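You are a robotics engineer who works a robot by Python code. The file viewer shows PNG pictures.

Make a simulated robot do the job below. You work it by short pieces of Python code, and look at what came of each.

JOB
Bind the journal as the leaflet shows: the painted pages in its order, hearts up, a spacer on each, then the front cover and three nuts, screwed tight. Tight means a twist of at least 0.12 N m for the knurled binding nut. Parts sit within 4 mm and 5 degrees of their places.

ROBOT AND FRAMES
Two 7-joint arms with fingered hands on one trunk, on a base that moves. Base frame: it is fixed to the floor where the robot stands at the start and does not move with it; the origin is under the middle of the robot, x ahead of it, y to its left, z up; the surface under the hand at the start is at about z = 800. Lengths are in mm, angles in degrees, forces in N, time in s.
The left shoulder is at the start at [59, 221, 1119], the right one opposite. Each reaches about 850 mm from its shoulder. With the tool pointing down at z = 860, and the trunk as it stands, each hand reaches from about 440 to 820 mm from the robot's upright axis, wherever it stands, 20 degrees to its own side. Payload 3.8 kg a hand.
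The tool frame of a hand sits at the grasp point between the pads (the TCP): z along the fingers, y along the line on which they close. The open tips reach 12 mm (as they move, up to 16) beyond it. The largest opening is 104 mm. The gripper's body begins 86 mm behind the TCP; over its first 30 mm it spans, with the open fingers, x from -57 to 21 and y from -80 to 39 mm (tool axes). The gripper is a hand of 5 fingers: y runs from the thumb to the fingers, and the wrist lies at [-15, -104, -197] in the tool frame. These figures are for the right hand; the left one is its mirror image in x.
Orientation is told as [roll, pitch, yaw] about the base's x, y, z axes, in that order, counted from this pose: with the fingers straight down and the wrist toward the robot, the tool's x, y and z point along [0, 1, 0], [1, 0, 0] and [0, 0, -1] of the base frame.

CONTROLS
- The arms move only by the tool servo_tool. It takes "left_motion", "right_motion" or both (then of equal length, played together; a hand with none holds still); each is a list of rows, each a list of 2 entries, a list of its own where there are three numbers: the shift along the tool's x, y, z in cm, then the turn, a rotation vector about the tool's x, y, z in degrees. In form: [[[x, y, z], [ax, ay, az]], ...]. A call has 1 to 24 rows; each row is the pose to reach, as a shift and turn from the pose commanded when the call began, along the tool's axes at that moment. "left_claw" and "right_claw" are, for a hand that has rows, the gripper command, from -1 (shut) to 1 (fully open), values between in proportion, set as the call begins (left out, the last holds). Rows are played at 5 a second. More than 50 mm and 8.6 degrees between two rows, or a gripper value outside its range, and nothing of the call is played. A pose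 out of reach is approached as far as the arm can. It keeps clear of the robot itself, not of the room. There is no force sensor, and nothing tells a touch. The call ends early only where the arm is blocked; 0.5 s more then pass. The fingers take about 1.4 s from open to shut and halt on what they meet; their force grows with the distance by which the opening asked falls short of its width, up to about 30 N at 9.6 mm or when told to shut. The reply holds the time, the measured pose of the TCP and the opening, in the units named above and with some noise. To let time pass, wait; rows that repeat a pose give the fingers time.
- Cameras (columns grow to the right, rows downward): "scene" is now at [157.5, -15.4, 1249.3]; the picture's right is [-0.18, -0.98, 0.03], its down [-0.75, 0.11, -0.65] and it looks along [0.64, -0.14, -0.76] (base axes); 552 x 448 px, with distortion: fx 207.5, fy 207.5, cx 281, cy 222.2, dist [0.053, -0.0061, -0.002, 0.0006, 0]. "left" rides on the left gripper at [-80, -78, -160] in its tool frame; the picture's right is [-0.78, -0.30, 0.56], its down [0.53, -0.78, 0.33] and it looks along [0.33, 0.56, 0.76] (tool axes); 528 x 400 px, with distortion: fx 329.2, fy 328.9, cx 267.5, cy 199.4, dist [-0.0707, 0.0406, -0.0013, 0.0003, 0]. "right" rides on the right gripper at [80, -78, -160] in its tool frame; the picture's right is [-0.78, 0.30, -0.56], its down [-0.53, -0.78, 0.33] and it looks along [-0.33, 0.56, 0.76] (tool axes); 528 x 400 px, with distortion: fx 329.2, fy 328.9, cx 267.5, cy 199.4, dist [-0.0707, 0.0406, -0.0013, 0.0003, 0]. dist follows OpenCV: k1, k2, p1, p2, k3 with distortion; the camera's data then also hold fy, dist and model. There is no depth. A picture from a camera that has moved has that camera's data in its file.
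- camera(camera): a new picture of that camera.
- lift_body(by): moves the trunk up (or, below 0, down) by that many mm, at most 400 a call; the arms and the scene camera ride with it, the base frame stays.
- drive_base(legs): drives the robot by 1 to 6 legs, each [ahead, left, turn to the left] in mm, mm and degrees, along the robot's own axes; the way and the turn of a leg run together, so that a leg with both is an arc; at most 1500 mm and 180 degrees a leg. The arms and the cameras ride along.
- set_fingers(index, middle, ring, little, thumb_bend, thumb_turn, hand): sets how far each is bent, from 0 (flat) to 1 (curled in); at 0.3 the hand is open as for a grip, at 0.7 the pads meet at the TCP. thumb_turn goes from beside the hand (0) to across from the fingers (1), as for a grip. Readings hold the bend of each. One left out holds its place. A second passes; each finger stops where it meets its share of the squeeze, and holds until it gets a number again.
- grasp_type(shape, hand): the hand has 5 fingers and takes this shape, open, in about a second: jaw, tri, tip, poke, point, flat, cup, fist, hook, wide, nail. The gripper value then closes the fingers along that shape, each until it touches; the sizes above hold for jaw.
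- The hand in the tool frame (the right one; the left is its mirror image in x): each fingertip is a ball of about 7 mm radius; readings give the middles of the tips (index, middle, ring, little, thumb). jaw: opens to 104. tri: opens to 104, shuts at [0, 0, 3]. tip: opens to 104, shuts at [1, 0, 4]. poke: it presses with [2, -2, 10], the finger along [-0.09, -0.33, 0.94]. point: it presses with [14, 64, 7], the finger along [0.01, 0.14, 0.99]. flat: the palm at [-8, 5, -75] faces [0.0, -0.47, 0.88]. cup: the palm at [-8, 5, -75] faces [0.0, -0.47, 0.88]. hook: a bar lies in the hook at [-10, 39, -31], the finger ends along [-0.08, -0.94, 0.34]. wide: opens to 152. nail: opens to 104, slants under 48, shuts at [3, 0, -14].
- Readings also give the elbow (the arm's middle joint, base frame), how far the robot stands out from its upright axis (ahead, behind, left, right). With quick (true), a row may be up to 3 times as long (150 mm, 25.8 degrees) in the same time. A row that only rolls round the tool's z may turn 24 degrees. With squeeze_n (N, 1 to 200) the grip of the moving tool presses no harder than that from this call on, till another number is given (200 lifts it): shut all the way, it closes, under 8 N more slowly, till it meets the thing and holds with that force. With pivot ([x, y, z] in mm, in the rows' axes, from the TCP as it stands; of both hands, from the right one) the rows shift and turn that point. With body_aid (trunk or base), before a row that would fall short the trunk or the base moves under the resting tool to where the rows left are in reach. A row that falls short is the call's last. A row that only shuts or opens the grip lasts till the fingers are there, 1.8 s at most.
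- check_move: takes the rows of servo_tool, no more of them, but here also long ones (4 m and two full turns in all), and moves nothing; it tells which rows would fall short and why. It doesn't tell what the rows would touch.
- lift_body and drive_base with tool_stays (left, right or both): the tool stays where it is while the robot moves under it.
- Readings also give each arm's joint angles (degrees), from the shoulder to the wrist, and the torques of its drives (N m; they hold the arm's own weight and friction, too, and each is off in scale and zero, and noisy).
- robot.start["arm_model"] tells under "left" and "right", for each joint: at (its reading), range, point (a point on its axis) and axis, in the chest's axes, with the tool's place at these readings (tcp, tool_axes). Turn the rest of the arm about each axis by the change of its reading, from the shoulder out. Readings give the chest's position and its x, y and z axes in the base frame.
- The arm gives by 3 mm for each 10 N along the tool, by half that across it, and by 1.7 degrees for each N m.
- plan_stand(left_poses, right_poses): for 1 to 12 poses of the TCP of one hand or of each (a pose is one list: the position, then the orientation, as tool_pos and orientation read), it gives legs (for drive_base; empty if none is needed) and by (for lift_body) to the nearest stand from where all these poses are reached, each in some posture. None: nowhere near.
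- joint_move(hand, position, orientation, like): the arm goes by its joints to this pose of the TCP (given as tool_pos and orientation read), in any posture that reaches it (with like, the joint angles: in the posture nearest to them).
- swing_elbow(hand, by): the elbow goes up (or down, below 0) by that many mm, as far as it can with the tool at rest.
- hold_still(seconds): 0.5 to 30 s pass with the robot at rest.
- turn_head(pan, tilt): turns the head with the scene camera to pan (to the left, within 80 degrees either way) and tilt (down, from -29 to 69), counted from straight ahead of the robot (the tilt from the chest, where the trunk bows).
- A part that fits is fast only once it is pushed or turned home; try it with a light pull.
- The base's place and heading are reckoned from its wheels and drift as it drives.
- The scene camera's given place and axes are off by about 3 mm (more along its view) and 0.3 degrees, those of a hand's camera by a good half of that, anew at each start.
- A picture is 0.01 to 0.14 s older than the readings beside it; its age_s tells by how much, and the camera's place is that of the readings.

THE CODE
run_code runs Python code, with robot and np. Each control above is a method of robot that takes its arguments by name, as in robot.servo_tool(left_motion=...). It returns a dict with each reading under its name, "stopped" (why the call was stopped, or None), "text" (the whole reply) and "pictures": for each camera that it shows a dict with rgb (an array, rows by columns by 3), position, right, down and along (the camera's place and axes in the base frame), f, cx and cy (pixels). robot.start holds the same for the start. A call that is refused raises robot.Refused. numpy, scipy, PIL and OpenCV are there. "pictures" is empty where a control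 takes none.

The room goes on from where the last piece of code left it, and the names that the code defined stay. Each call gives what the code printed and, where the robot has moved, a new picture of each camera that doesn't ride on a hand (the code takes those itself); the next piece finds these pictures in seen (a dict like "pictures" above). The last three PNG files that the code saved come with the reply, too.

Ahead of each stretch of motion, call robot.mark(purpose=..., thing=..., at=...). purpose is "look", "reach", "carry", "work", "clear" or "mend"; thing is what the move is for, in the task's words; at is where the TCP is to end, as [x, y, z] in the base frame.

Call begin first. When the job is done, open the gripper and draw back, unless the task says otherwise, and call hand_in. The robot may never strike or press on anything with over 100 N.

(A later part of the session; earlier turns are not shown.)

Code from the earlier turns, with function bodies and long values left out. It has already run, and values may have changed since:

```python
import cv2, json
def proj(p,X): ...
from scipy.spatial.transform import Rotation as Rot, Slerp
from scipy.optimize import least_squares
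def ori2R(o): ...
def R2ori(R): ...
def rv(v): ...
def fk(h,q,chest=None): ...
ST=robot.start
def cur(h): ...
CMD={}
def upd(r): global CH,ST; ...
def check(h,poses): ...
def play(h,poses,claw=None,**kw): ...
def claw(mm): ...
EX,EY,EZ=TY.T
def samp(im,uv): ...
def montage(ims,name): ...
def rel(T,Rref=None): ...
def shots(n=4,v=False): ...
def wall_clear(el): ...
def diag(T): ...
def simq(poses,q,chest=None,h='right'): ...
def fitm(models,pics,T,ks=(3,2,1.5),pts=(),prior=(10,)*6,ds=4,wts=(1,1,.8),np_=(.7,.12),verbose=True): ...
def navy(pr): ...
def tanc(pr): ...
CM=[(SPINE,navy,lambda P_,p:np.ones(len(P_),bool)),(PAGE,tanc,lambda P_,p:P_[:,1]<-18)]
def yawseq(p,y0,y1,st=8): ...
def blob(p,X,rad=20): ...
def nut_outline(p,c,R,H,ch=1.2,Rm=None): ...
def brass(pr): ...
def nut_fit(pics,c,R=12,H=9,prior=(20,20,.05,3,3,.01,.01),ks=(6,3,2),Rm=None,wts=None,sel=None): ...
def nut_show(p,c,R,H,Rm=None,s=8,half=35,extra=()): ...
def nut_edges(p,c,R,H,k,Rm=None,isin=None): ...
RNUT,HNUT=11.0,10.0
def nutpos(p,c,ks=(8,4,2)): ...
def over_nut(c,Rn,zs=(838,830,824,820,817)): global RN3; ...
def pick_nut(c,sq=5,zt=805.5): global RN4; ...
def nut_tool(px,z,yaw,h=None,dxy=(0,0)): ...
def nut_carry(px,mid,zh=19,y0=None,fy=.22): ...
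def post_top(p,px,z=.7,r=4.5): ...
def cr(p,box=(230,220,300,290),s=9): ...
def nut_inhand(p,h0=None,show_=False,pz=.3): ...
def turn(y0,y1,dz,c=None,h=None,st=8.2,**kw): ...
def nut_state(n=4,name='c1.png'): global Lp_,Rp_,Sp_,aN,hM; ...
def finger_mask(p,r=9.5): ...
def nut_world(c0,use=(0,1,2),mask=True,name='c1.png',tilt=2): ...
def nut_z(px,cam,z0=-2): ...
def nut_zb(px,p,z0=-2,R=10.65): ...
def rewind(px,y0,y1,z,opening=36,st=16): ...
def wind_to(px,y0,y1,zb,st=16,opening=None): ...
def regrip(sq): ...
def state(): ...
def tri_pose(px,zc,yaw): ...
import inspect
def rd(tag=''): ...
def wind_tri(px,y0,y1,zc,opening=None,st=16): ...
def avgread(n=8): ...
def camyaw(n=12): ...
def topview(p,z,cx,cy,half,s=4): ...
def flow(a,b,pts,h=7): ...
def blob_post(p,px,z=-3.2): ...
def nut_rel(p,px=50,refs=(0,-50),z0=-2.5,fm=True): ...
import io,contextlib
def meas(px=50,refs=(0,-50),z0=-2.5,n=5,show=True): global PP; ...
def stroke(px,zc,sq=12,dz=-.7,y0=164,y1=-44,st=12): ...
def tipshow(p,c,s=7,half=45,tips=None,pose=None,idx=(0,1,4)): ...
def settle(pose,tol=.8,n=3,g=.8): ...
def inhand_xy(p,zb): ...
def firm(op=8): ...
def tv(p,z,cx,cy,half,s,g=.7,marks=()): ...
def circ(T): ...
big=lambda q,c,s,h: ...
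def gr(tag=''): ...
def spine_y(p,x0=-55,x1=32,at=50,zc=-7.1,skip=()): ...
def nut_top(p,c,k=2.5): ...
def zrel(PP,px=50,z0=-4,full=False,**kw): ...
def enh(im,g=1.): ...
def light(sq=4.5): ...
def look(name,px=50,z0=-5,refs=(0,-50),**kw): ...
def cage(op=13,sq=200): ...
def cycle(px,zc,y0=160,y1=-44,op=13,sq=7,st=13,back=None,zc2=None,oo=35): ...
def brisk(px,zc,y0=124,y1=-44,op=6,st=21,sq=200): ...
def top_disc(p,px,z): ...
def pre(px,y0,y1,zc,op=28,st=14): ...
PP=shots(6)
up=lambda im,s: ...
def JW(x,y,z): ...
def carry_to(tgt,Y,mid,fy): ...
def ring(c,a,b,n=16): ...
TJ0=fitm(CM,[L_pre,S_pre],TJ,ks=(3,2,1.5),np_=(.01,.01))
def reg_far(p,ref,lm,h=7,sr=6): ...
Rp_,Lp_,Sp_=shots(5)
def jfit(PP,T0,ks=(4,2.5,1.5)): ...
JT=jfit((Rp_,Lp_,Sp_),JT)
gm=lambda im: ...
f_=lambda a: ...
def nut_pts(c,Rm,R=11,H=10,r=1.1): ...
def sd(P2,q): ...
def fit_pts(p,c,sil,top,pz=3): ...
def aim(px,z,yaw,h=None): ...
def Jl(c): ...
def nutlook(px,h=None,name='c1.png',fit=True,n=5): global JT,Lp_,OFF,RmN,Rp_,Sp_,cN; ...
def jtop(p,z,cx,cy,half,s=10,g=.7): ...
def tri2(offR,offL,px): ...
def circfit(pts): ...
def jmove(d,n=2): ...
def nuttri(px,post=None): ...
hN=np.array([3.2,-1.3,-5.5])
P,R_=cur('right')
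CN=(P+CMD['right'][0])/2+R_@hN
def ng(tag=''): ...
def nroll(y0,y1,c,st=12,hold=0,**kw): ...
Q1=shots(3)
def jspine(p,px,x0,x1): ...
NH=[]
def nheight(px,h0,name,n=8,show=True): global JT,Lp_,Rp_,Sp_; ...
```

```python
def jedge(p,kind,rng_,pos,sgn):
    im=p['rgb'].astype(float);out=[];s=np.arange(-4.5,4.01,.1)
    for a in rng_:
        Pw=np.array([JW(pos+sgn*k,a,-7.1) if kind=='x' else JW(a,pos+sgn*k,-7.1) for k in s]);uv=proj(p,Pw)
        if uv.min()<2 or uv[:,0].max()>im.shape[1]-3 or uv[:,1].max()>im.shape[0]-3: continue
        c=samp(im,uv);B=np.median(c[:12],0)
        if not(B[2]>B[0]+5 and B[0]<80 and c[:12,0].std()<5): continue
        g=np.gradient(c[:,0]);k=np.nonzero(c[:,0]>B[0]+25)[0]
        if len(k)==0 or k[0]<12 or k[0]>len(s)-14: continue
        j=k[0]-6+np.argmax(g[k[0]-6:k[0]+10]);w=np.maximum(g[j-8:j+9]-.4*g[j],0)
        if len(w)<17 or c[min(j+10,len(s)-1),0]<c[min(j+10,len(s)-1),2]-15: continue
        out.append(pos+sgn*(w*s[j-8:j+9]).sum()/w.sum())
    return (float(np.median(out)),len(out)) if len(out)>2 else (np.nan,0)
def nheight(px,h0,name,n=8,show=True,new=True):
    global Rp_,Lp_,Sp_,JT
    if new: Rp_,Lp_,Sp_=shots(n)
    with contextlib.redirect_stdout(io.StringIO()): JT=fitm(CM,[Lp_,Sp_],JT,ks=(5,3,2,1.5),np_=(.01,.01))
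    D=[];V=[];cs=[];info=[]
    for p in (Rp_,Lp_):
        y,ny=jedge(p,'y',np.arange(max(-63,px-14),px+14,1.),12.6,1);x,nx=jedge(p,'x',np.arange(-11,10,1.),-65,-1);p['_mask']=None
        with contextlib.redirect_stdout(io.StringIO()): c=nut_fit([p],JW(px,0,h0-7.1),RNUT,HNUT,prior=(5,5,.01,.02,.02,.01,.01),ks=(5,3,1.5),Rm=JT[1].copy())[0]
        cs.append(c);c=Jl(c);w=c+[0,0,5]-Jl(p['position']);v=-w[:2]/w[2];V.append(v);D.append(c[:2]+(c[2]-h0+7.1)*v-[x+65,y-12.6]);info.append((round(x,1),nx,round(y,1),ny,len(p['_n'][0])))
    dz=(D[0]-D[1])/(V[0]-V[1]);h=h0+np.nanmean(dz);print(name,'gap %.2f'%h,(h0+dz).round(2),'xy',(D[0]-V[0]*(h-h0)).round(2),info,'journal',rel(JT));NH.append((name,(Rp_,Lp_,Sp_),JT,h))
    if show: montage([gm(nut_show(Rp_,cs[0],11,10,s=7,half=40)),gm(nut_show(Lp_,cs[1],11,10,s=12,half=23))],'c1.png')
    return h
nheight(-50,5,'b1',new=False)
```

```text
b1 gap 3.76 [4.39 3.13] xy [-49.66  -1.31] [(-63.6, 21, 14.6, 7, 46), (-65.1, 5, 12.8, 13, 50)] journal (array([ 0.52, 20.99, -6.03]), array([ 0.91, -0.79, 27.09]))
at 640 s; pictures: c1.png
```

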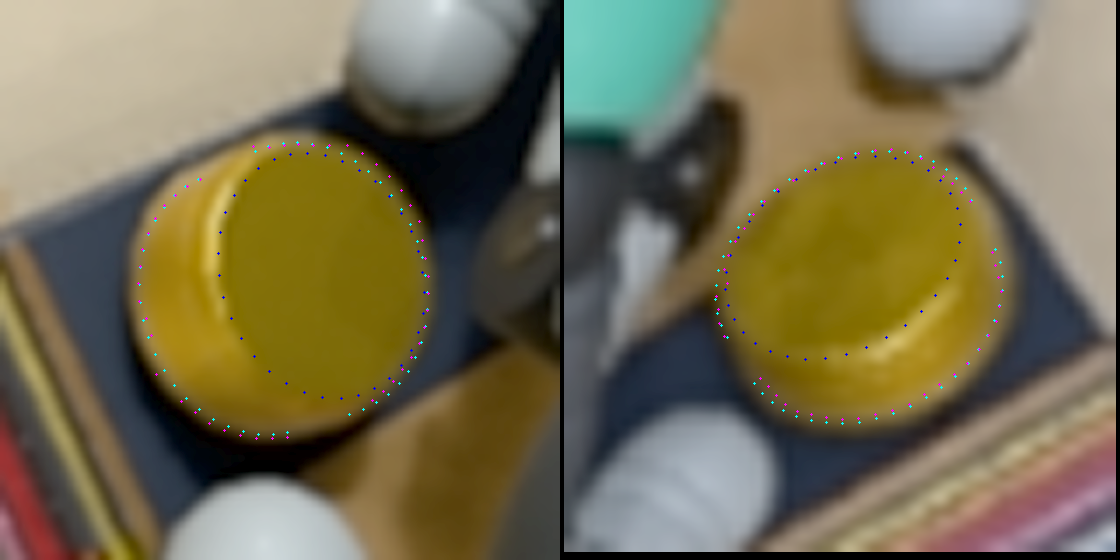

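```python
def ncen(px,gap): return JW(px,0,-7.1+gap)-OFFN
OFFN=np.array([.6,.6,0]);print(ncen(-50,5.5)-CN)
def ngrip(sq=5,op=0):
    p0,R_=CMD['right'];play('right',[(p0,R_)],claw=claw(op),squeeze_n=sq);ng(' grip')
CN=ncen(-50,4.8)
nroll(60,160,CN,st=15);ng('open')
ngrip(6,6)
nroll(160,-44,CN-EZ*1.2,st=12);ng('end')
nroll(-44,60,CN-EZ*.2,st=15,hold=1,claw=claw(34),squeeze_n=200);ng('open')
nheight(-50,4,'b2')
```

```text
[ 1.2  -0.16 -0.36]
open t 641.9 c [1.1 0.2 0.1] open 35.0 [1.9, 24.2, -14.0] [1.1, -25.1, -14.8] [10.21, 3.63, 7.75, 3.58, 1.03, -0.21, 0.23] wall 170
 grip t 643.2 c [0.5 0.9 0.4] open 19.2 [2.7, 15.3, -14.5] [2.3, -18.5, -14.9] [10.24, 4.63, 7.49, 3.01, 0.64, -0.32, 0.21] wall 170
end t 647.2 c [ 0.1  1.  -0.8] open 17.1 [3.4, 14.7, -13.2] [2.3, -18.5, -14.9] [6.38, 0.4, 2.6, 6.13, -0.89, -0.12, 0.09] wall 227
open t 650.0 c [1.5 0.5 0.2] open 33.7 [2.0, 24.5, -12.6] [1.4, -26.8, -15.3] [5.8, 7.67, 7.62, 4.43, 0.24, 0.65, 0.12] wall 58
code280:23: RuntimeWarning: Mean of empty slice
  dz=(D[0]-D[1])/(V[0]-V[1]);h=h0+np.nanmean(dz);print(name,'gap %.2f'%h,(h0+dz).round(2),'xy',(D[0]-V[0]*(h-h0)).round(2),info,'journal',rel(JT));NH.append((name,(Rp_,Lp_,Sp_),JT,h))
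b2 gap nan [nan nan] xy [nan nan] [(-62.2, 13, nan, 0, 33), (nan, 0, 12.6, 11, 44)] journal (array([  6.33,  14.45, -16.43]), array([-1.04, -2.26, 26.65]))
at 650 s; pictures: scene, c1.png
```

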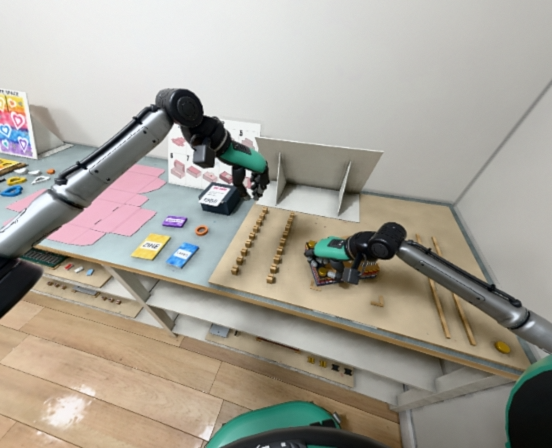

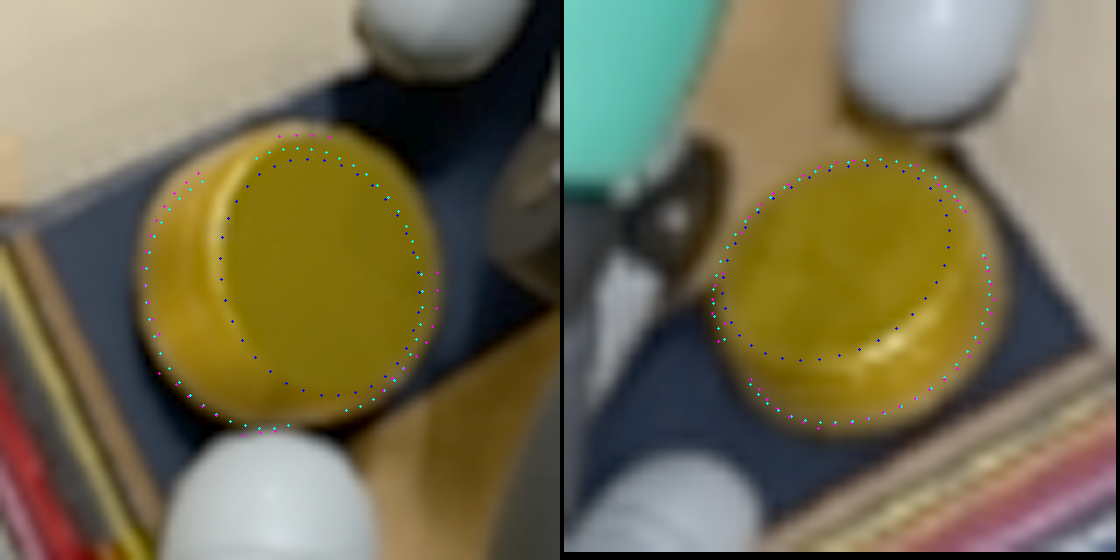

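```python
JT0=(TJ0[0].copy(),TJ0[1].copy())
def jfit2(Lp_,Sp_,T):
    T=(np.r_[T[0][:2],JT0[0][2]],T[1])
    v=np.degrees(Rot.from_matrix(T[1]@JT0[1].T).as_rotvec());T=(T[0],rv([0,0,v[2]])@JT0[1])
    with contextlib.redirect_stdout(io.StringIO()): return fitm(CM,[Lp_,Sp_],T,ks=(5,3,2,1.5),np_=(.01,.01),prior=(5,5,.1,.05,.05,3))
src=inspect.getsource(nheight).replace("with contextlib.redirect_stdout(io.StringIO()): JT=fitm(CM,[Lp_,Sp_],JT,ks=(5,3,2,1.5),np_=(.01,.01))","JT=jfit2(Lp_,Sp_,JT)")
exec(src)
old=NH[:];NH=[]
for nm,pp,_,_ in old:
    Rp_,Lp_,Sp_=pp;JT=JT0;nheight(-50,4.5,nm,new=False,show=False)
    NH[-1]=NH[-1]+([jtop(Rp_,-7.1,-47,-3,22,s=10),jtop(Lp_,-7.1,-47,-3,22,s=10)],)
montage([NH[0][4][0],NH[1][4][0],NH[0][4][1],NH[1][4][1]],'c1.png')
```

```text
b1 gap 3.73 [4.36 3.11] xy [-49.76  -1.27] [(-64.3, 20, 14.1, 7, 46), (-65.0, 4, 12.9, 13, 50)] journal (array([ 0.36, 21.42, -5.35]), array([ 0.83, -0.41, 27.02]))
b2 gap 3.87 [3.91 3.83] xy [-50.6   -0.35] [(-66.7, 3, 13.9, 4, 44), (-64.8, 3, 14.3, 9, 45)] journal (array([ 0.97, 19.15, -5.36]), array([ 0.78, -0.42, 27.15]))
at 650 s; pictures: c1.png
```

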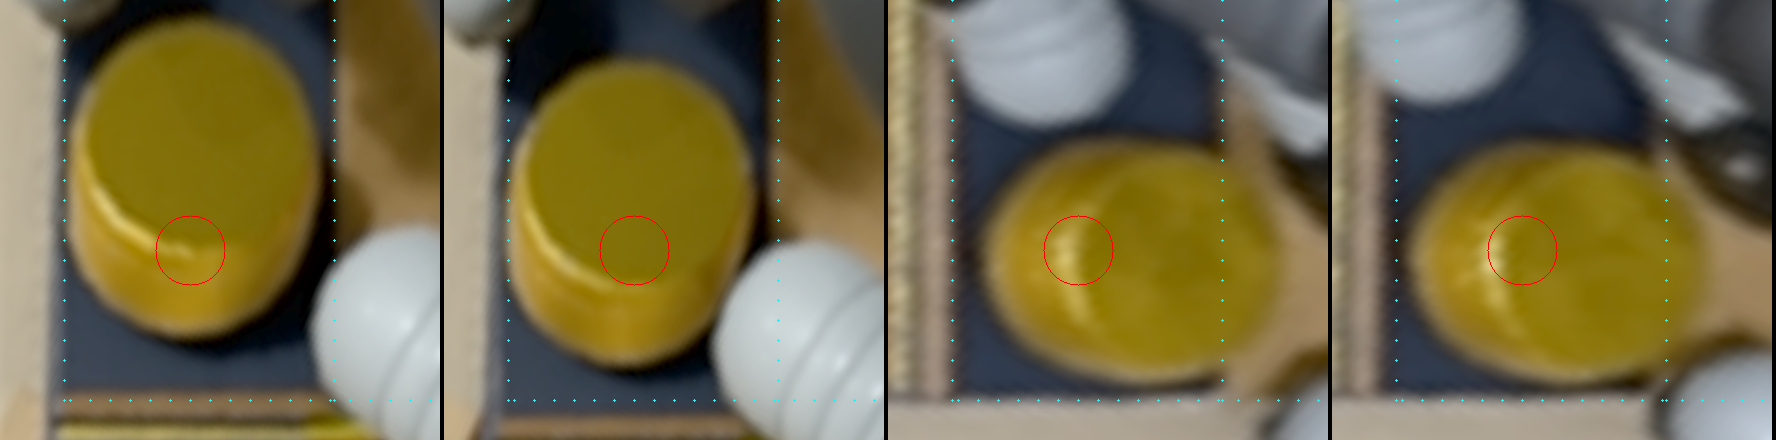

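```python
JT=(JT[0]+JT[1]@np.array([0,1.5,0]),JT[1])
upd(robot.swing_elbow(hand='right',by=-25));print(ST['right_elbow'],wall_clear(np.array(ST['right_elbow'])))
CN=ncen(-50,3.6)
nroll(60,160,CN,st=15);ng('open')
ngrip(10,6)
nroll(160,-44,CN-EZ*.9,st=12);ng('end')
CN=ncen(-50,2.9)
nroll(-44,160,CN,st=16,hold=1,claw=claw(34),squeeze_n=200);ng('open')
ngrip(14,6)
nroll(160,-44,CN-EZ*.6,st=12);ng('end')
Q1=shots(3);im=gm(up(Q1[0]['rgb'][190:330,190:340],4))
nroll(-44,60,CN,st=15,hold=1,claw=claw(34),squeeze_n=200);ng('open')
nheight(-50,3,'b3',show=False);NH[-1]=NH[-1]+([jtop(Rp_,-7.1,-47,-3,22,s=10),jtop(Lp_,-7.1,-47,-3,22,s=10)],)
montage([NH[-2][4][0],NH[-1][4][0],NH[-2][4][1],NH[-1][4][1]],'c1.png');montage([im],'c2.png')
```

```text
[179.6, -404.0, 1020.4] 65.97000000000003
open t 652.8 c [1.3 0.5 0.7] open 33.7 [2.0, 24.5, -12.6] [1.4, -26.8, -15.3] [10.3, 3.77, 7.08, 3.57, 0.94, -0.25, 0.15] wall 172
 grip t 654.1 c [0.8 0.9 0.9] open 15.7 [2.4, 14.8, -12.6] [2.8, -16.5, -15.2] [10.06, 5.03, 7.19, 3.49, 0.78, -0.28, 0.24] wall 172
end t 658.0 c [ 0.3 -0.1  1.7] open 14.2 [2.7, 13.6, -13.1] [3.5, -16.8, -14.2] [5.61, 0.35, 2.58, 5.04, -0.4, 0.15, 0.12] wall 230
open t 662.1 c [2.2 0.1 1.5] open 34.9 [1.8, 25.1, -13.9] [1.5, -25.1, -14.8] [10.27, 4.43, 7.31, 3.42, 1.07, -0.13, 0.22] wall 170
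 grip t 663.4 c [ 2.1 -0.1  1.1] open 19.1 [3.2, 15.4, -14.5] [3.1, -17.5, -15.5] [9.83, 3.93, 7.49, 3.6, 1.13, -0.19, 0.17] wall 167
end t 667.3 c [2.  1.7 1.6] open 15.5 [4.5, 15.0, -13.0] [4.6, -17.6, -13.9] [6.14, 0.83, 2.67, 4.81, -0.71, -0.05, 0.12] wall 226
open t 670.2 c [0.2 0.7 0.3] open 34.0 [2.2, 24.4, -14.0] [1.5, -24.7, -14.9] [5.89, 7.88, 7.68, 4.88, 0.27, 0.63, 0.2] wall 53
b3 gap 2.33 [ nan 2.33] xy [-50.06  -0.78] [(-66.1, 5, 13.8, 5, 42), (nan, 0, 14.3, 8, 49)] journal (array([ 2.9 , 19.55, -5.33]), array([ 0.78, -0.42, 25.81]))
at 670 s; pictures: scene, c1.png, c2.png
```

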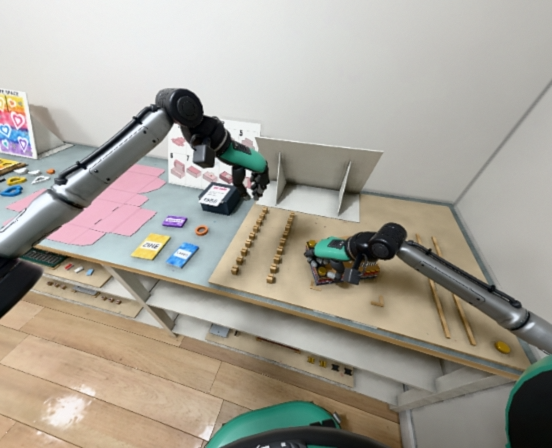

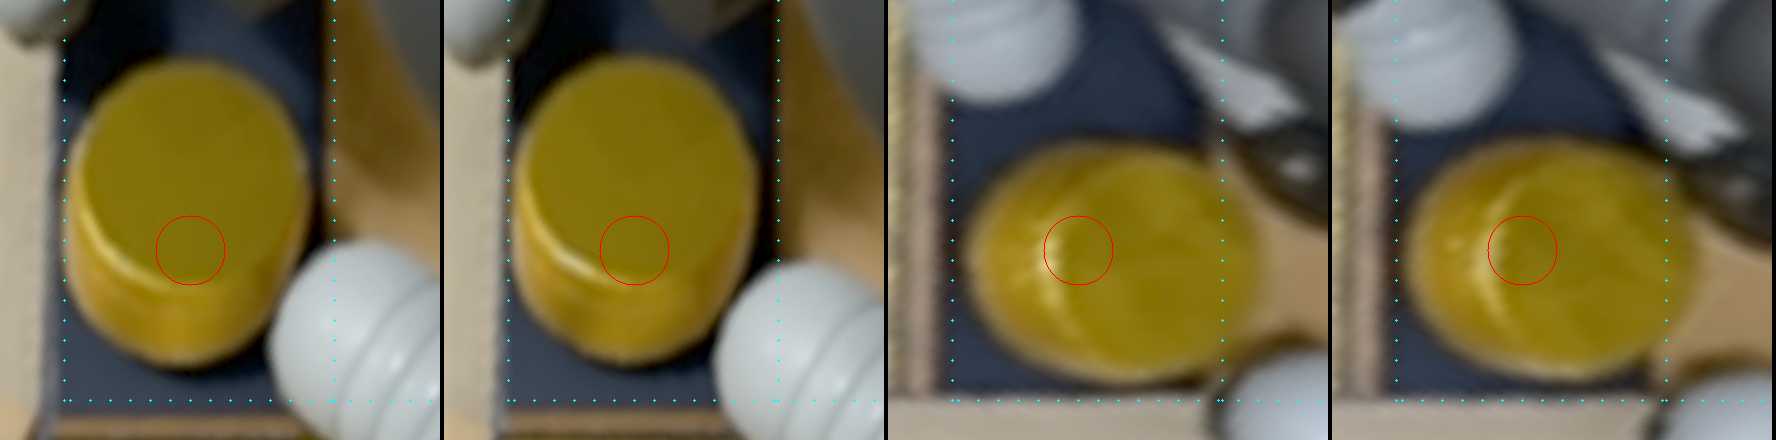

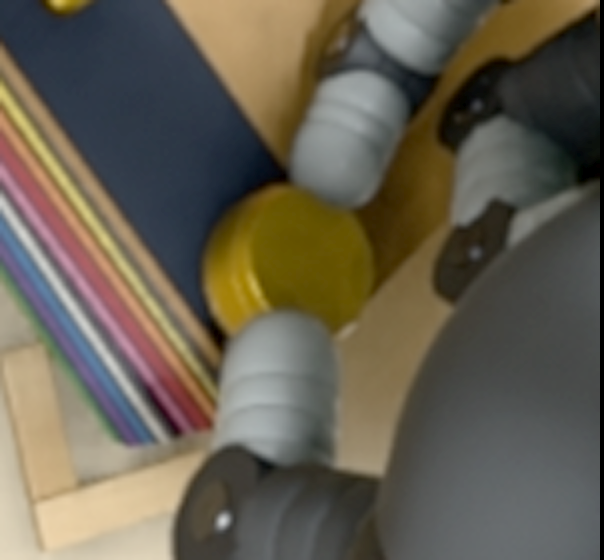

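```python
def jyaw(n=3):
    global JT,PP
    PP=shots(n);JT=jfit2(PP[1],PP[2],JT);print('   journal',rel(JT))
P,R_=cur('right');CN=ncen(-50,2.4);print(CN-(P+R_@hN))
p0,R0=CMD['right'];play('right',[(CN-R0@hN,R0)]);ngrip(25,4);jyaw()
nroll(60,20,CN,st=10);ng('end');camyaw(1);jyaw()
montage([gm(up(PP[0]['rgb'][190:330,190:340],4)),gm(up(PP[1]['rgb'][0:180,330:510],3.1))],'c1.png')
```

```text
[ 1.93 -0.74 -0.73]
 grip t 672.0 c [ 0.5  0.6 -0.5] open 17.6 [2.6, 14.2, -14.1] [2.0, -18.1, -14.9] [6.11, 7.38, 7.06, 4.94, 0.43, 0.5, 0.25] wall 53
   journal (array([ 2.64, 19.68, -5.32]), array([ 0.77, -0.44, 25.83]))
end t 673.3 c [1.1 1.3 0.1] open 15.1 [3.7, 14.8, -12.2] [2.1, -16.8, -13.8] [5.4, 5.9, 5.45, 4.61, -0.82, 0.09, 0.06] wall 91
  rot in tool axes [-0.29  0.31  0.27] sd [0. 0. 0.] pos sd [0. 0. 0.]
   journal (array([ 2.74, 19.68, -5.3 ]), array([ 0.74, -0.45, 25.62]))
at 673 s; pictures: scene, c1.png
```

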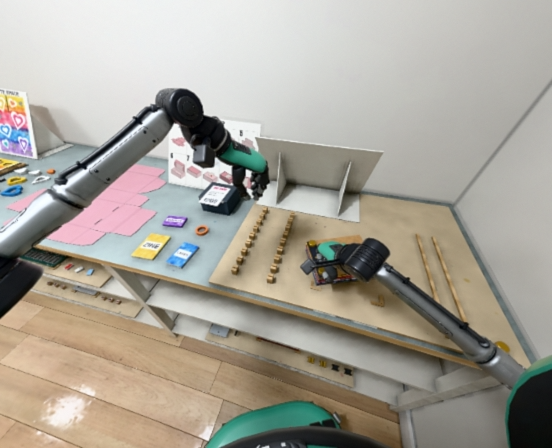

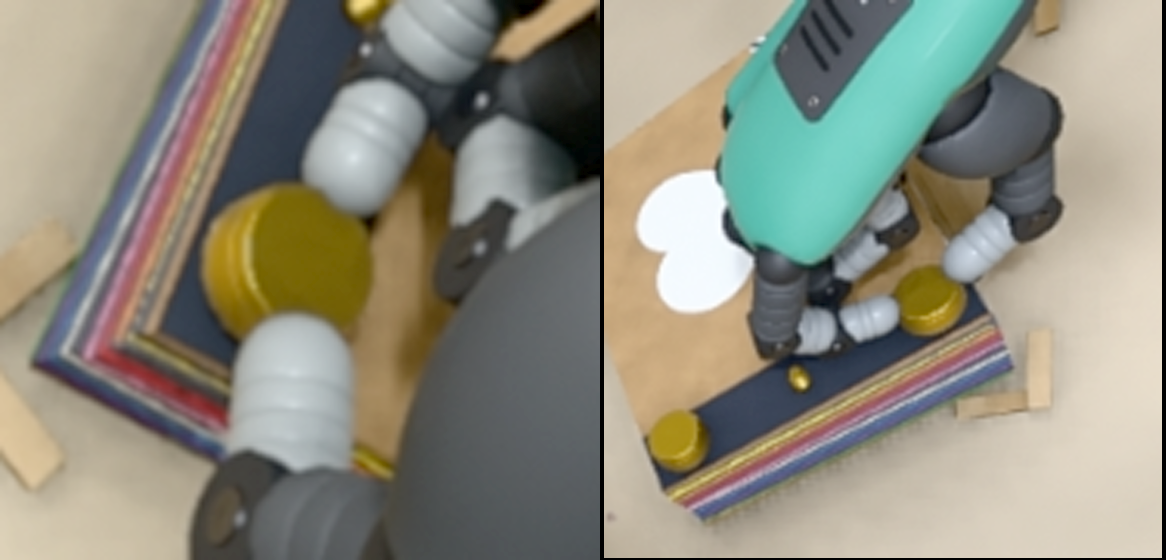

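```python
nroll(20,-44,CN-EZ*.3,st=12);ng('end');camyaw(1);jyaw()
nroll(-44,20,CN+EZ*.3,st=15,hold=1,claw=claw(36),squeeze_n=200);ng('open');jyaw(8)
montage([jtop(PP[1],-7.1,0,-10,75,s=6),jtop(PP[0],-7.1,-20,0,55,s=8.18)],'c1.png')
```

```text
end t 675.0 c [ 0.2 -0.3  0.6] open 14.6 [3.7, 14.8, -12.2] [2.5, -17.7, -13.4] [6.25, 0.74, 2.98, 4.82, -0.78, -0.03, 0.09] wall 228
  rot in tool axes [0.14 0.31 0.23] sd [0. 0. 0.] pos sd [0. 0. 0.]
   journal (array([ 5.82, 17.59, -5.33]), array([ 0.79, -0.44, 25.12]))
open t 677.5 c [0.5 0.9 1. ] open 36.1 [1.9, 25.5, -13.8] [2.1, -25.5, -14.9] [5.01, 5.46, 5.68, 5.93, -0.28, 0.54, 0.24] wall 93
   journal (array([ 4.7 , 19.71, -5.27]), array([ 0.74, -0.46, 25.13]))
at 678 s; pictures: scene, c1.png
```

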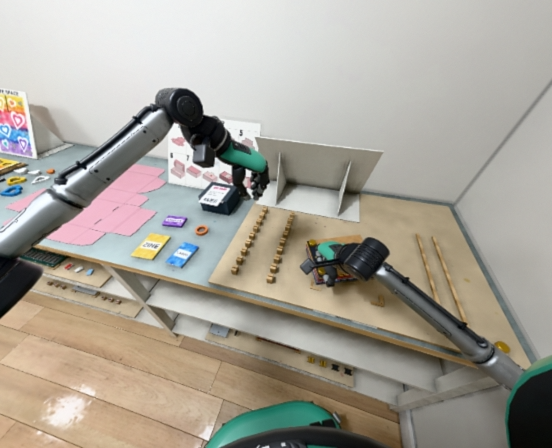

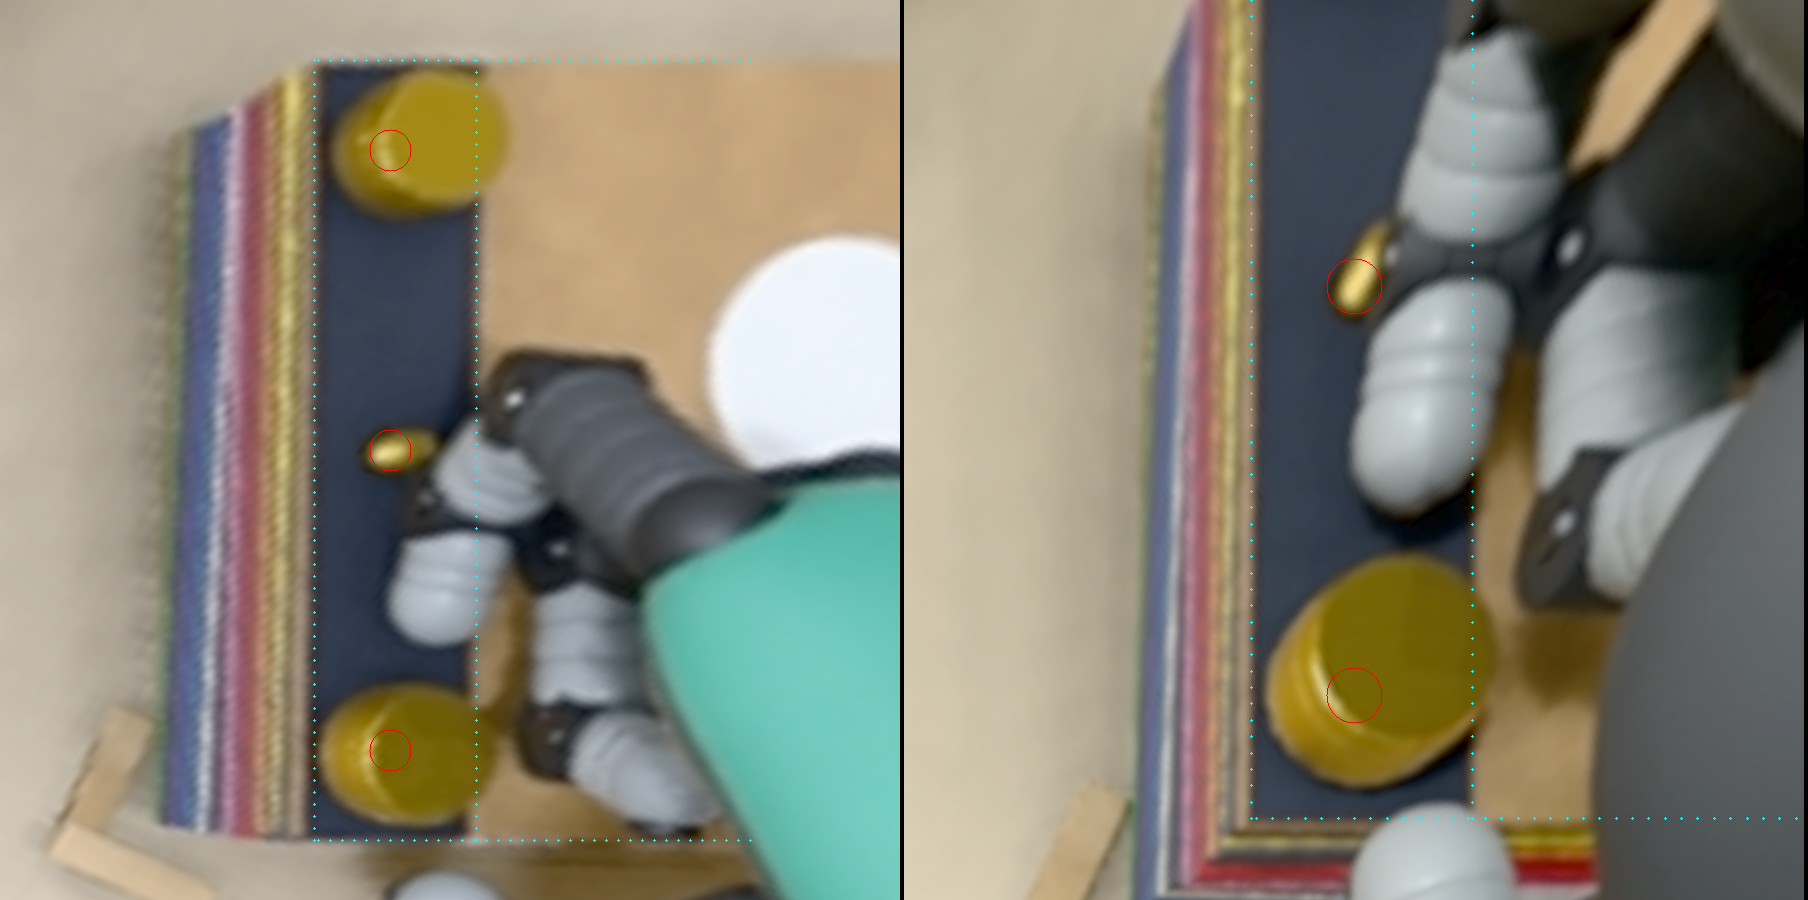

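```python
def wristM(q,tau):
    p,R,pts,ax=fk('right',np.array(q,float));A=ax[4:7]@R;M=np.linalg.solve(A,np.array(tau,float));r=(p-pts[5])@R
    return M,r,A
q=[17,7.8,-27.9,110.6,-27.4,-116.1,77.5]
M,r,A=wristM(q,[0,0,0]);print(r,A,np.linalg.solve(A.T,r/np.linalg.norm(r)))
p,R,pts,ax=fk('right',np.array(q,float));print(((pts[4:7]-p)@R).round(1))
for nm,t in dict(g1=[-.63,-.2,.16],g2=[.04,-.37,.05],g3=[.63,1.15,.43],g7=[-1.05,-.93,-.1],g8=[-.67,.17,.17],g9b=[-.74,1.97,1.],g11=[-.8,.12,.25],g12=[.98,.87,.51],g13=[.08,1.11,.44],c1=[-.23,.07,.14],c2=[-.54,-.05,.14],c3=[.15,.2,.08],br=[2.69,.73,.39],b1=[-.59,.28,.23],b2=[-.89,-.12,.09],b3a=[-.4,.15,.12],b3b=[-.71,-.05,.12],b4=[-.78,-.03,.09]).items():
    M,r,A=wristM(q,t);print(nm,M.round(2),round(M@r/r[2],3))
```

```text
[ 14.97 104.41 197.23] [[ 0.88 -0.11 -0.47]
 [-0.22  0.78 -0.59]
 [-0.    0.6   0.8 ]] [ 0.03 -0.17  1.  ]
[[-210.5  -80.   -92.8]
 [ -15.  -104.4 -197.2]
 [ -15.   -71.3 -153.3]]
g1 [-0.57 -0.17  0.33] 0.195
g2 [ 0.15 -0.25  0.25] 0.129
g3 [ 0.64  1.31 -0.45] 0.293
g7 [-0.99 -1.    0.63] 0.023
g8 [-0.68  0.12  0.12] 0.134
g9b [-0.75  2.08 -0.32] 0.729
g11 [-0.78  0.11  0.23] 0.229
g12 [ 1.12  1.22 -0.28] 0.451
g13 [ 0.06  1.18 -0.34] 0.29
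c1 [-0.2   0.11  0.1 ] 0.136
c2 [-0.51 -0.05  0.21] 0.147
c3 [ 0.16  0.24 -0.08] 0.058
br [ 2.95  1.35 -0.53] 0.409
b1 [-0.59  0.26  0.09] 0.184
b2 [-0.9  -0.2   0.27] 0.09
b3a [-0.41  0.12  0.06] 0.092
b3b [-0.7  -0.09  0.22] 0.118
b4 [-0.8  -0.11  0.2 ] 0.077
at 678 s; pictures: none, as the robot has not moved
```

```python
def tz():
    M,r,A=wristM(ST['right_joint angles'],ST['right_joint torques'][4:]);return round(M@r/r[2],2)
def ng(tag=''):
    T=ST['right_fingertips'];b=ST['right_bend'];print(tag,'t',ST['time'],'c',(cur('right')[0]+cur('right')[1]@hN-CN).round(1),'open',ST['right_opening'],T[0],T[4],b[0],b[4],b[5],ST['right_joint torques'][3:],'tz',tz(),'wall %d'%wall_clear(np.array(ST['right_elbow'])))
JT=(JW(-50,.9,-8.6)+rv([0,0,-1.])@JT[1]@[50,0,0],rv([0,0,-1.])@JT[1]);JT=jfit2(PP[1],PP[2],JT);print(rel(JT))
CN=ncen(-50,1.8)
nroll(20,130,CN,st=15);ng('open')
ngrip(5,0);ngrip(15,0);ngrip(200,0)
for a,b in ((130,100),(100,60),(60,20),(20,-44)):
    nroll(a,b,CN,st=12);ng('%d'%b)
    if b in(60,20): jyaw()
nroll(-44,20,CN+EZ*.5,st=15,hold=1,claw=claw(36),squeeze_n=200);ng('open');jyaw(8)
montage([jtop(PP[1],-7.1,0,-10,75,s=6),jtop(PP[0],-7.1,-20,0,55,s=8.18)],'c1.png')
```

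```text
(array([ 4.71, 19.71, -5.3 ]), array([ 0.73, -0.47, 25.13]))
open t 679.6 c [ 0.4  0.6 -0.3] open 36.1 [1.9, 25.5, -13.8] [2.1, -25.5, -14.9] 0.67 0.46 1.0 [3.66, 1.01, 0.07, 0.23] tz 0.17 wall 127
 grip t 681.3 c [0.8 0.6 0.2] open 16.5 [3.1, 14.7, -12.5] [2.0, -18.2, -14.8] 0.73 0.5 1.0 [3.86, 1.08, -0.06, 0.18] tz 0.08 wall 130
 grip t 682.0 c [1.4 2.  1.4] open 16.4 [5.1, 14.6, -12.6] [1.4, -17.6, -14.4] 0.73 0.5 1.0 [3.77, 1.15, -0.21, 0.26] tz 0.14 wall 130
 grip t 682.6 c [-0.1 -0.   0.8] open 15.5 [3.2, 14.4, -12.9] [0.8, -17.3, -15.1] 0.73 0.5 1.0 [3.76, 0.88, 0.25, 0.12] tz 0.08 wall 129
100 t 683.6 c [1.1 1.4 2.4] open 14.3 [3.2, 14.4, -12.9] [1.1, -17.2, -14.2] 0.73 0.5 1.0 [3.7, 0.74, 0.12, 0.2] tz 0.12 wall 87
60 t 684.8 c [-0.2  0.5  1.2] open 13.9 [3.2, 14.4, -12.9] [2.7, -17.0, -14.3] 0.73 0.5 1.0 [3.74, -0.26, 0.22, 0.14] tz 0.21 wall 51
   journal (array([ 5.34, 19.21, -5.33]), array([ 0.77, -0.45, 24.74]))
20 t 686.0 c [ 0.2 -1.6  1.6] open 13.9 [3.2, 14.4, -12.9] [2.7, -17.0, -14.3] 0.73 0.5 1.0 [4.31, -0.06, 0.18, 0.14] tz 0.13 wall 85
   journal (array([ 5.41, 18.72, -5.3 ]), array([ 0.74, -0.46, 24.95]))
-44 t 687.5 c [ 0.5 -0.   1.5] open 13.9 [3.2, 14.6, -12.9] [2.7, -17.0, -14.3] 0.73 0.5 1.0 [4.36, -0.79, -0.13, 0.22] tz 0.23 wall 221
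open t 690.0 c [0.6 0.8 0. ] open 36.2 [0.9, 26.0, -13.9] [2.3, -26.1, -15.1] 0.66 0.46 1.0 [5.81, -0.33, 0.54, 0.24] tz 0.21 wall 91
   journal (array([ 5.43, 18.38, -5.31]), array([ 0.74, -0.46, 25.02]))
at 690 s; pictures: scene, c1.png
```

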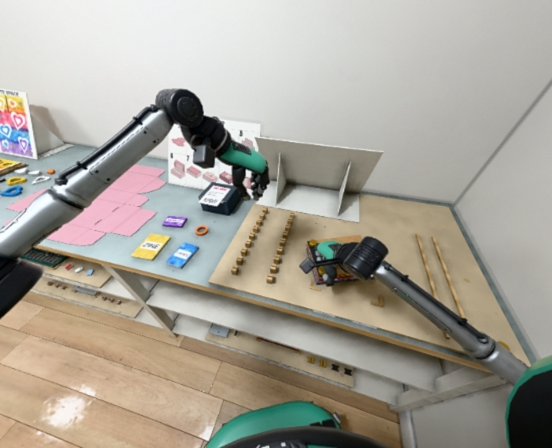

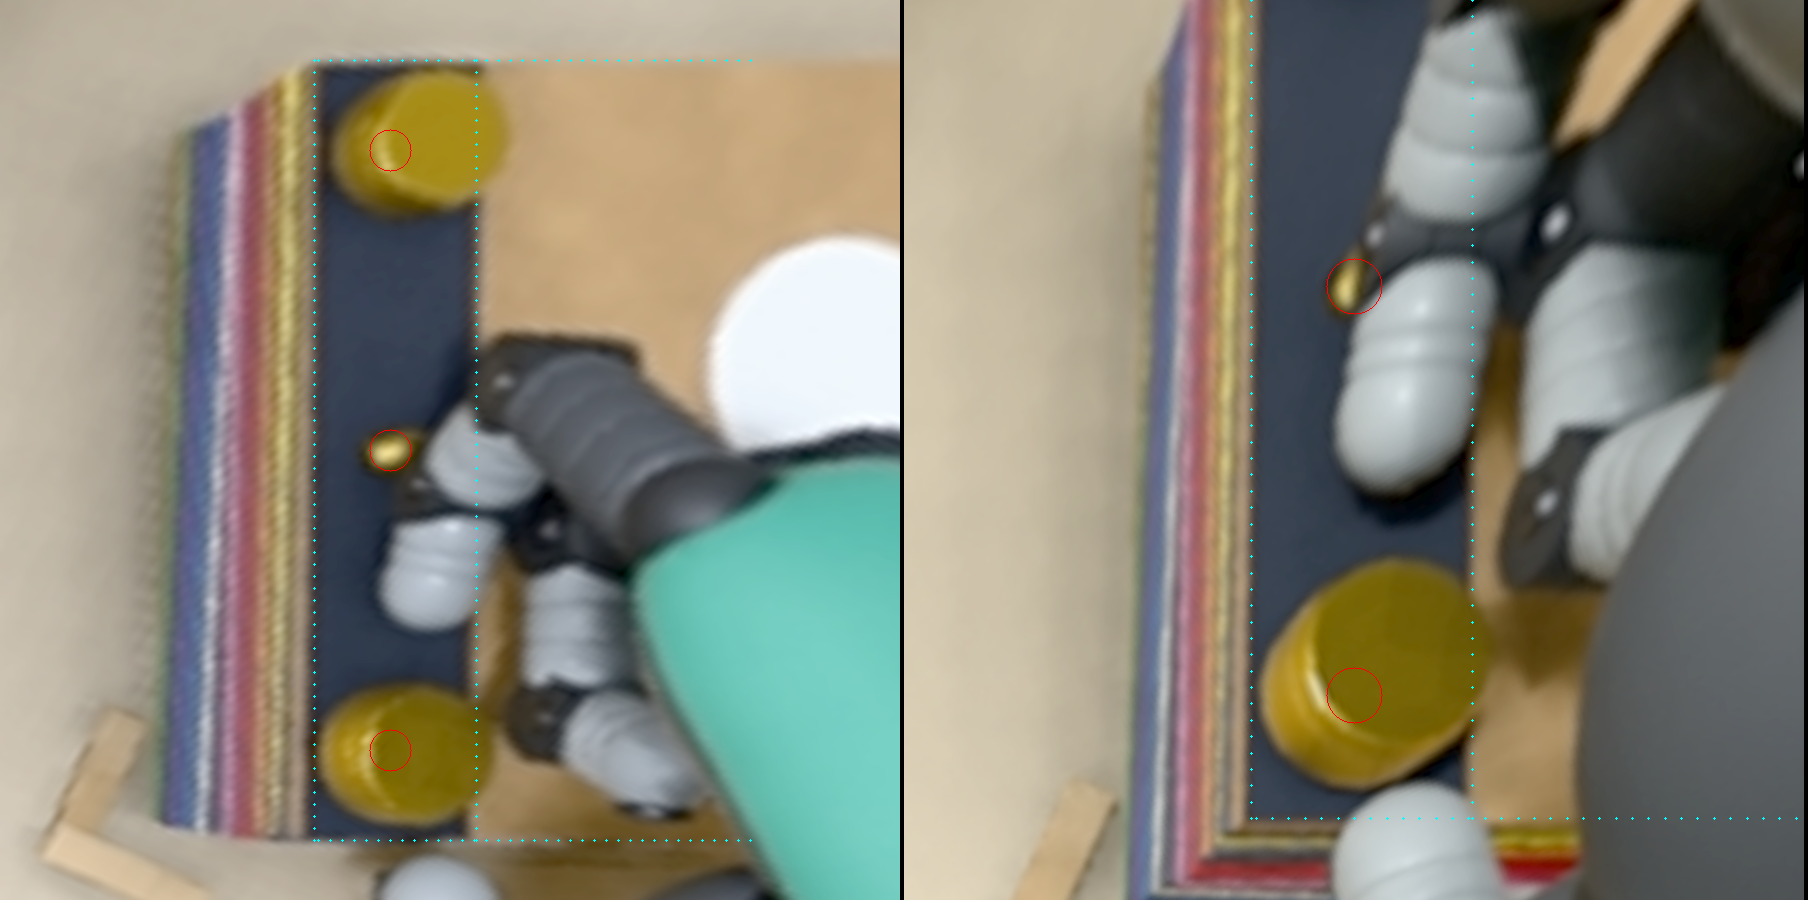

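```python
robot.mark(purpose="look",thing="the knurled binding nut on the near post",at=list(JW(-50,0,-7)))
def patch_shift(a,Ta,b,Tb,x,y,z,half,s=4):
    global JT
    keep=JT;JT=Ta;A=jtop0(a,z,x,y,half,s);JT=Tb;B=jtop0(b,z,x,y,half+4,s);JT=keep
    Wm=np.array([[1,0,4*s],[0,1,4*s]],np.float32);f=lambda im:(im[...,0].astype(np.float32)-.8*im[...,2].astype(np.float32))
    cc,Wm=cv2.findTransformECC(f(A),f(B),Wm,cv2.MOTION_TRANSLATION,(3,60,1e-5),None,3);d=(Wm[:,2]-4*s)/s
    return np.array([-d[1],-d[0]]),cc
def jtop0(p,z,cx,cy,half,s):
    gg=np.arange(-half,half,1/s);X,Y=np.meshgrid(gg,gg)
    Pw=JW(cx,cy,z)+(-Y.ravel()[:,None])*JT[1][:,0]+(-X.ravel()[:,None])*JT[1][:,1]
    uv=proj(p,Pw).reshape(X.shape+(2,)).astype(np.float32);return cv2.remap(p['rgb'],uv[...,0],uv[...,1],cv2.INTER_CUBIC)
def coll(A,B):
    r=[patch_shift(A[0],A[1],B[0],B[1],x,y,-7.1,h) for x,y,h in ((50,1,12),(0,-2,8),(-50,1,12))]
    d=r[0][0]+r[2][0]-2*r[1][0];print('near nut rose %.2f'%(-d[1]/.67),'x check %.2f'%d[0],[(a.round(2).tolist(),round(c,3)) for a,c in r])
nroll(20,2,CN+EZ*.5,st=9);jyaw(10);REFN=(PP[1],JT);i0=jtop(PP[1],-7.1,0,-10,75,s=5)
nroll(2,-44,CN,st=15);ngrip(8,0)
nroll(-44,160,CN+EZ*1.2,st=13);ng('ccw')
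nroll(160,2,CN+EZ*1.2,st=16,hold=1,claw=claw(36),squeeze_n=200);ng('open');jyaw(10);NOW=(PP[1],JT);coll(REFN,NOW)
montage([i0,jtop(PP[1],-7.1,0,-10,75,s=5)],'c1.png')
```

```text
journal (array([ 5.4 , 18.3 , -5.29]), array([ 0.73, -0.46, 25.05]))
 grip t 694.0 c [-0.2 -0.7  0.4] open 15.8 [2.8, 15.3, -12.6] [2.3, -18.3, -15.5] 0.73 0.5 1.0 [5.45, -0.72, -0.04, 0.11] tz 0.1 wall 222
ccw t 697.8 c [1.7 0.2 1.5] open 15.4 [2.8, 15.3, -12.6] [2.9, -17.1, -14.2] 0.73 0.5 1.0 [3.23, 0.51, -0.04, 0.04] tz 0.02 wall 170
open t 701.9 c [0.9 0.5 0.2] open 35.6 [1.7, 24.2, -13.9] [2.3, -26.4, -14.4] 0.67 0.47 1.0 [5.49, -0.64, 0.38, 0.13] tz 0.09 wall 112
   journal (array([ 3.97, 18.45, -5.3 ]), array([ 0.73, -0.46, 24.95]))
near nut rose 0.79 x check -0.07 [([-0.23000000417232513, 0.07999999821186066], 0.998), ([-0.019999999552965164, 0.12999999523162842], 0.999), ([0.11999999731779099, -0.3400000035762787], 0.997)]
at 702 s; pictures: scene, c1.png
```

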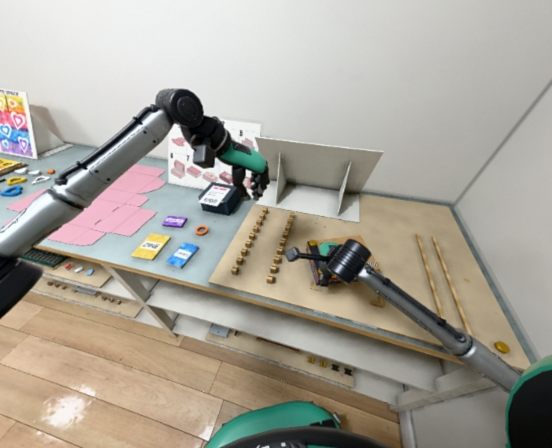

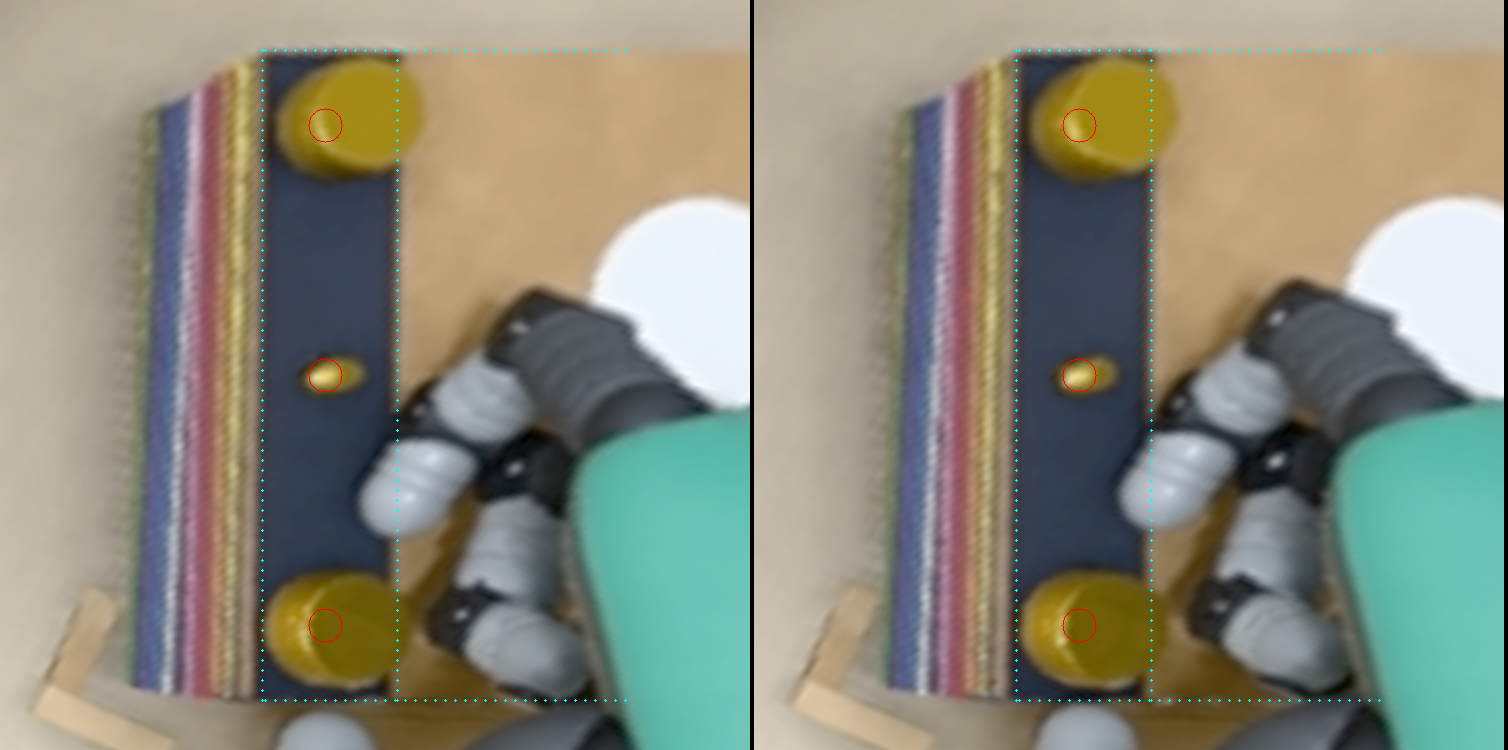

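```python
print(ST['time']);ng('now')
robot.mark(purpose="work",thing="the knurled binding nut on the near post",at=list(JW(-50,0,-7)))
def ncycle(px,gap,sq=10,ya=160,yend=2,st=13,dz=-.8):
    global CN,NOW
    y=R2ori(CMD['right'][1])[2];CN=ncen(px,gap)
    nroll(y,ya,CN,st=16);ngrip(sq,0)
    nroll(ya,-44,CN+EZ*dz,st=st);ng('end')
    nroll(-44,yend,CN+EZ*(dz+1),st=15,hold=1,claw=claw(36),squeeze_n=200);jyaw(10);NOW=(PP[1],JT);coll(REFN,NOW)
ncycle(-50,2.4)
```

```text
701.9
now t 701.9 c [0.9 0.5 0.2] open 35.6 [1.7, 24.2, -13.9] [2.3, -26.4, -14.4] 0.67 0.47 1.0 [5.49, -0.64, 0.38, 0.13] tz 0.09 wall 112
 grip t 706.3 c [ 1.5  1.7 -0.6] open 16.2 [3.5, 15.6, -12.0] [3.6, -16.8, -15.2] 0.73 0.5 1.0 [3.66, 0.84, -0.24, 0.15] tz 0.1 wall 170
end t 710.1 c [ 0.3  1.2 -0.4] open 15.6 [3.5, 15.6, -12.0] [3.6, -16.8, -15.2] 0.73 0.5 1.0 [5.66, -0.54, -0.13, 0.07] tz 0.08 wall 224
   journal (array([ 5.39, 17.76, -5.3 ]), array([ 0.73, -0.45, 24.35]))
near nut rose 0.28 x check -0.11 [([-0.09000000357627869, 0.05999999865889549], 0.999), ([0.05999999865889549, 0.10000000149011612], 0.999), ([0.10999999940395355, -0.03999999910593033], 0.998)]
at 713 s; pictures: scene
```

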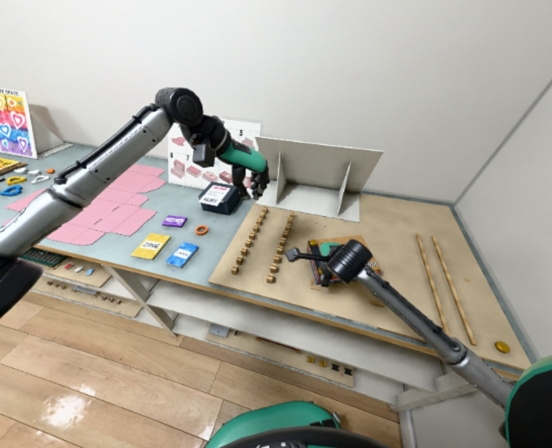

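```python
ncycle(-50,2.0,sq=14,dz=-.6)
ncycle(-50,1.6,sq=14,dz=-.6)
montage([jtop(PP[1],-7.1,0,-10,75,s=5),jtop(PP[0],-7.1,-30,0,45,s=8.33)],'c1.png')
```

```text
grip t 717.3 c [1.2 0.1 0. ] open 15.8 [3.0, 14.5, -12.7] [2.0, -17.4, -15.0] 0.73 0.5 1.0 [3.38, 0.59, -0.15, 0.18] tz 0.15 wall 171
end t 721.2 c [2.4 0.1 0.8] open 14.5 [3.0, 14.5, -12.7] [2.9, -16.6, -13.7] 0.73 0.5 1.0 [5.08, -0.44, -0.38, 0.1] tz 0.16 wall 221
   journal (array([ 7.08, 16.42, -5.31]), array([ 0.73, -0.46, 24.37]))
near nut rose -0.38 x check 0.14 [([0.1599999964237213, -0.10000000149011612], 0.999), ([0.10000000149011612, -0.05999999865889549], 0.999), ([0.18000000715255737, 0.23999999463558197], 0.998)]
 grip t 727.6 c [1.  0.7 0. ] open 16.5 [3.2, 14.7, -13.0] [2.3, -18.2, -15.0] 0.73 0.5 1.0 [3.62, 0.78, -0.13, 0.21] tz 0.19 wall 173
end t 731.3 c [ 1.7 -0.3  0.8] open 16.0 [3.2, 14.7, -13.0] [2.7, -16.6, -15.4] 0.73 0.5 1.0 [5.38, -0.37, -0.13, 0.05] tz 0.06 wall 214
   journal (array([ 8.17, 14.3 , -5.32]), array([ 0.73, -0.47, 24.64]))
near nut rose -0.99 x check -0.33 [([-0.11999999731779099, -0.10000000149011612], 0.998), ([0.2199999988079071, -0.12999999523162842], 0.998), ([0.23999999463558197, 0.5099999904632568], 0.994)]
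at 734 s; pictures: scene, c1.png
```

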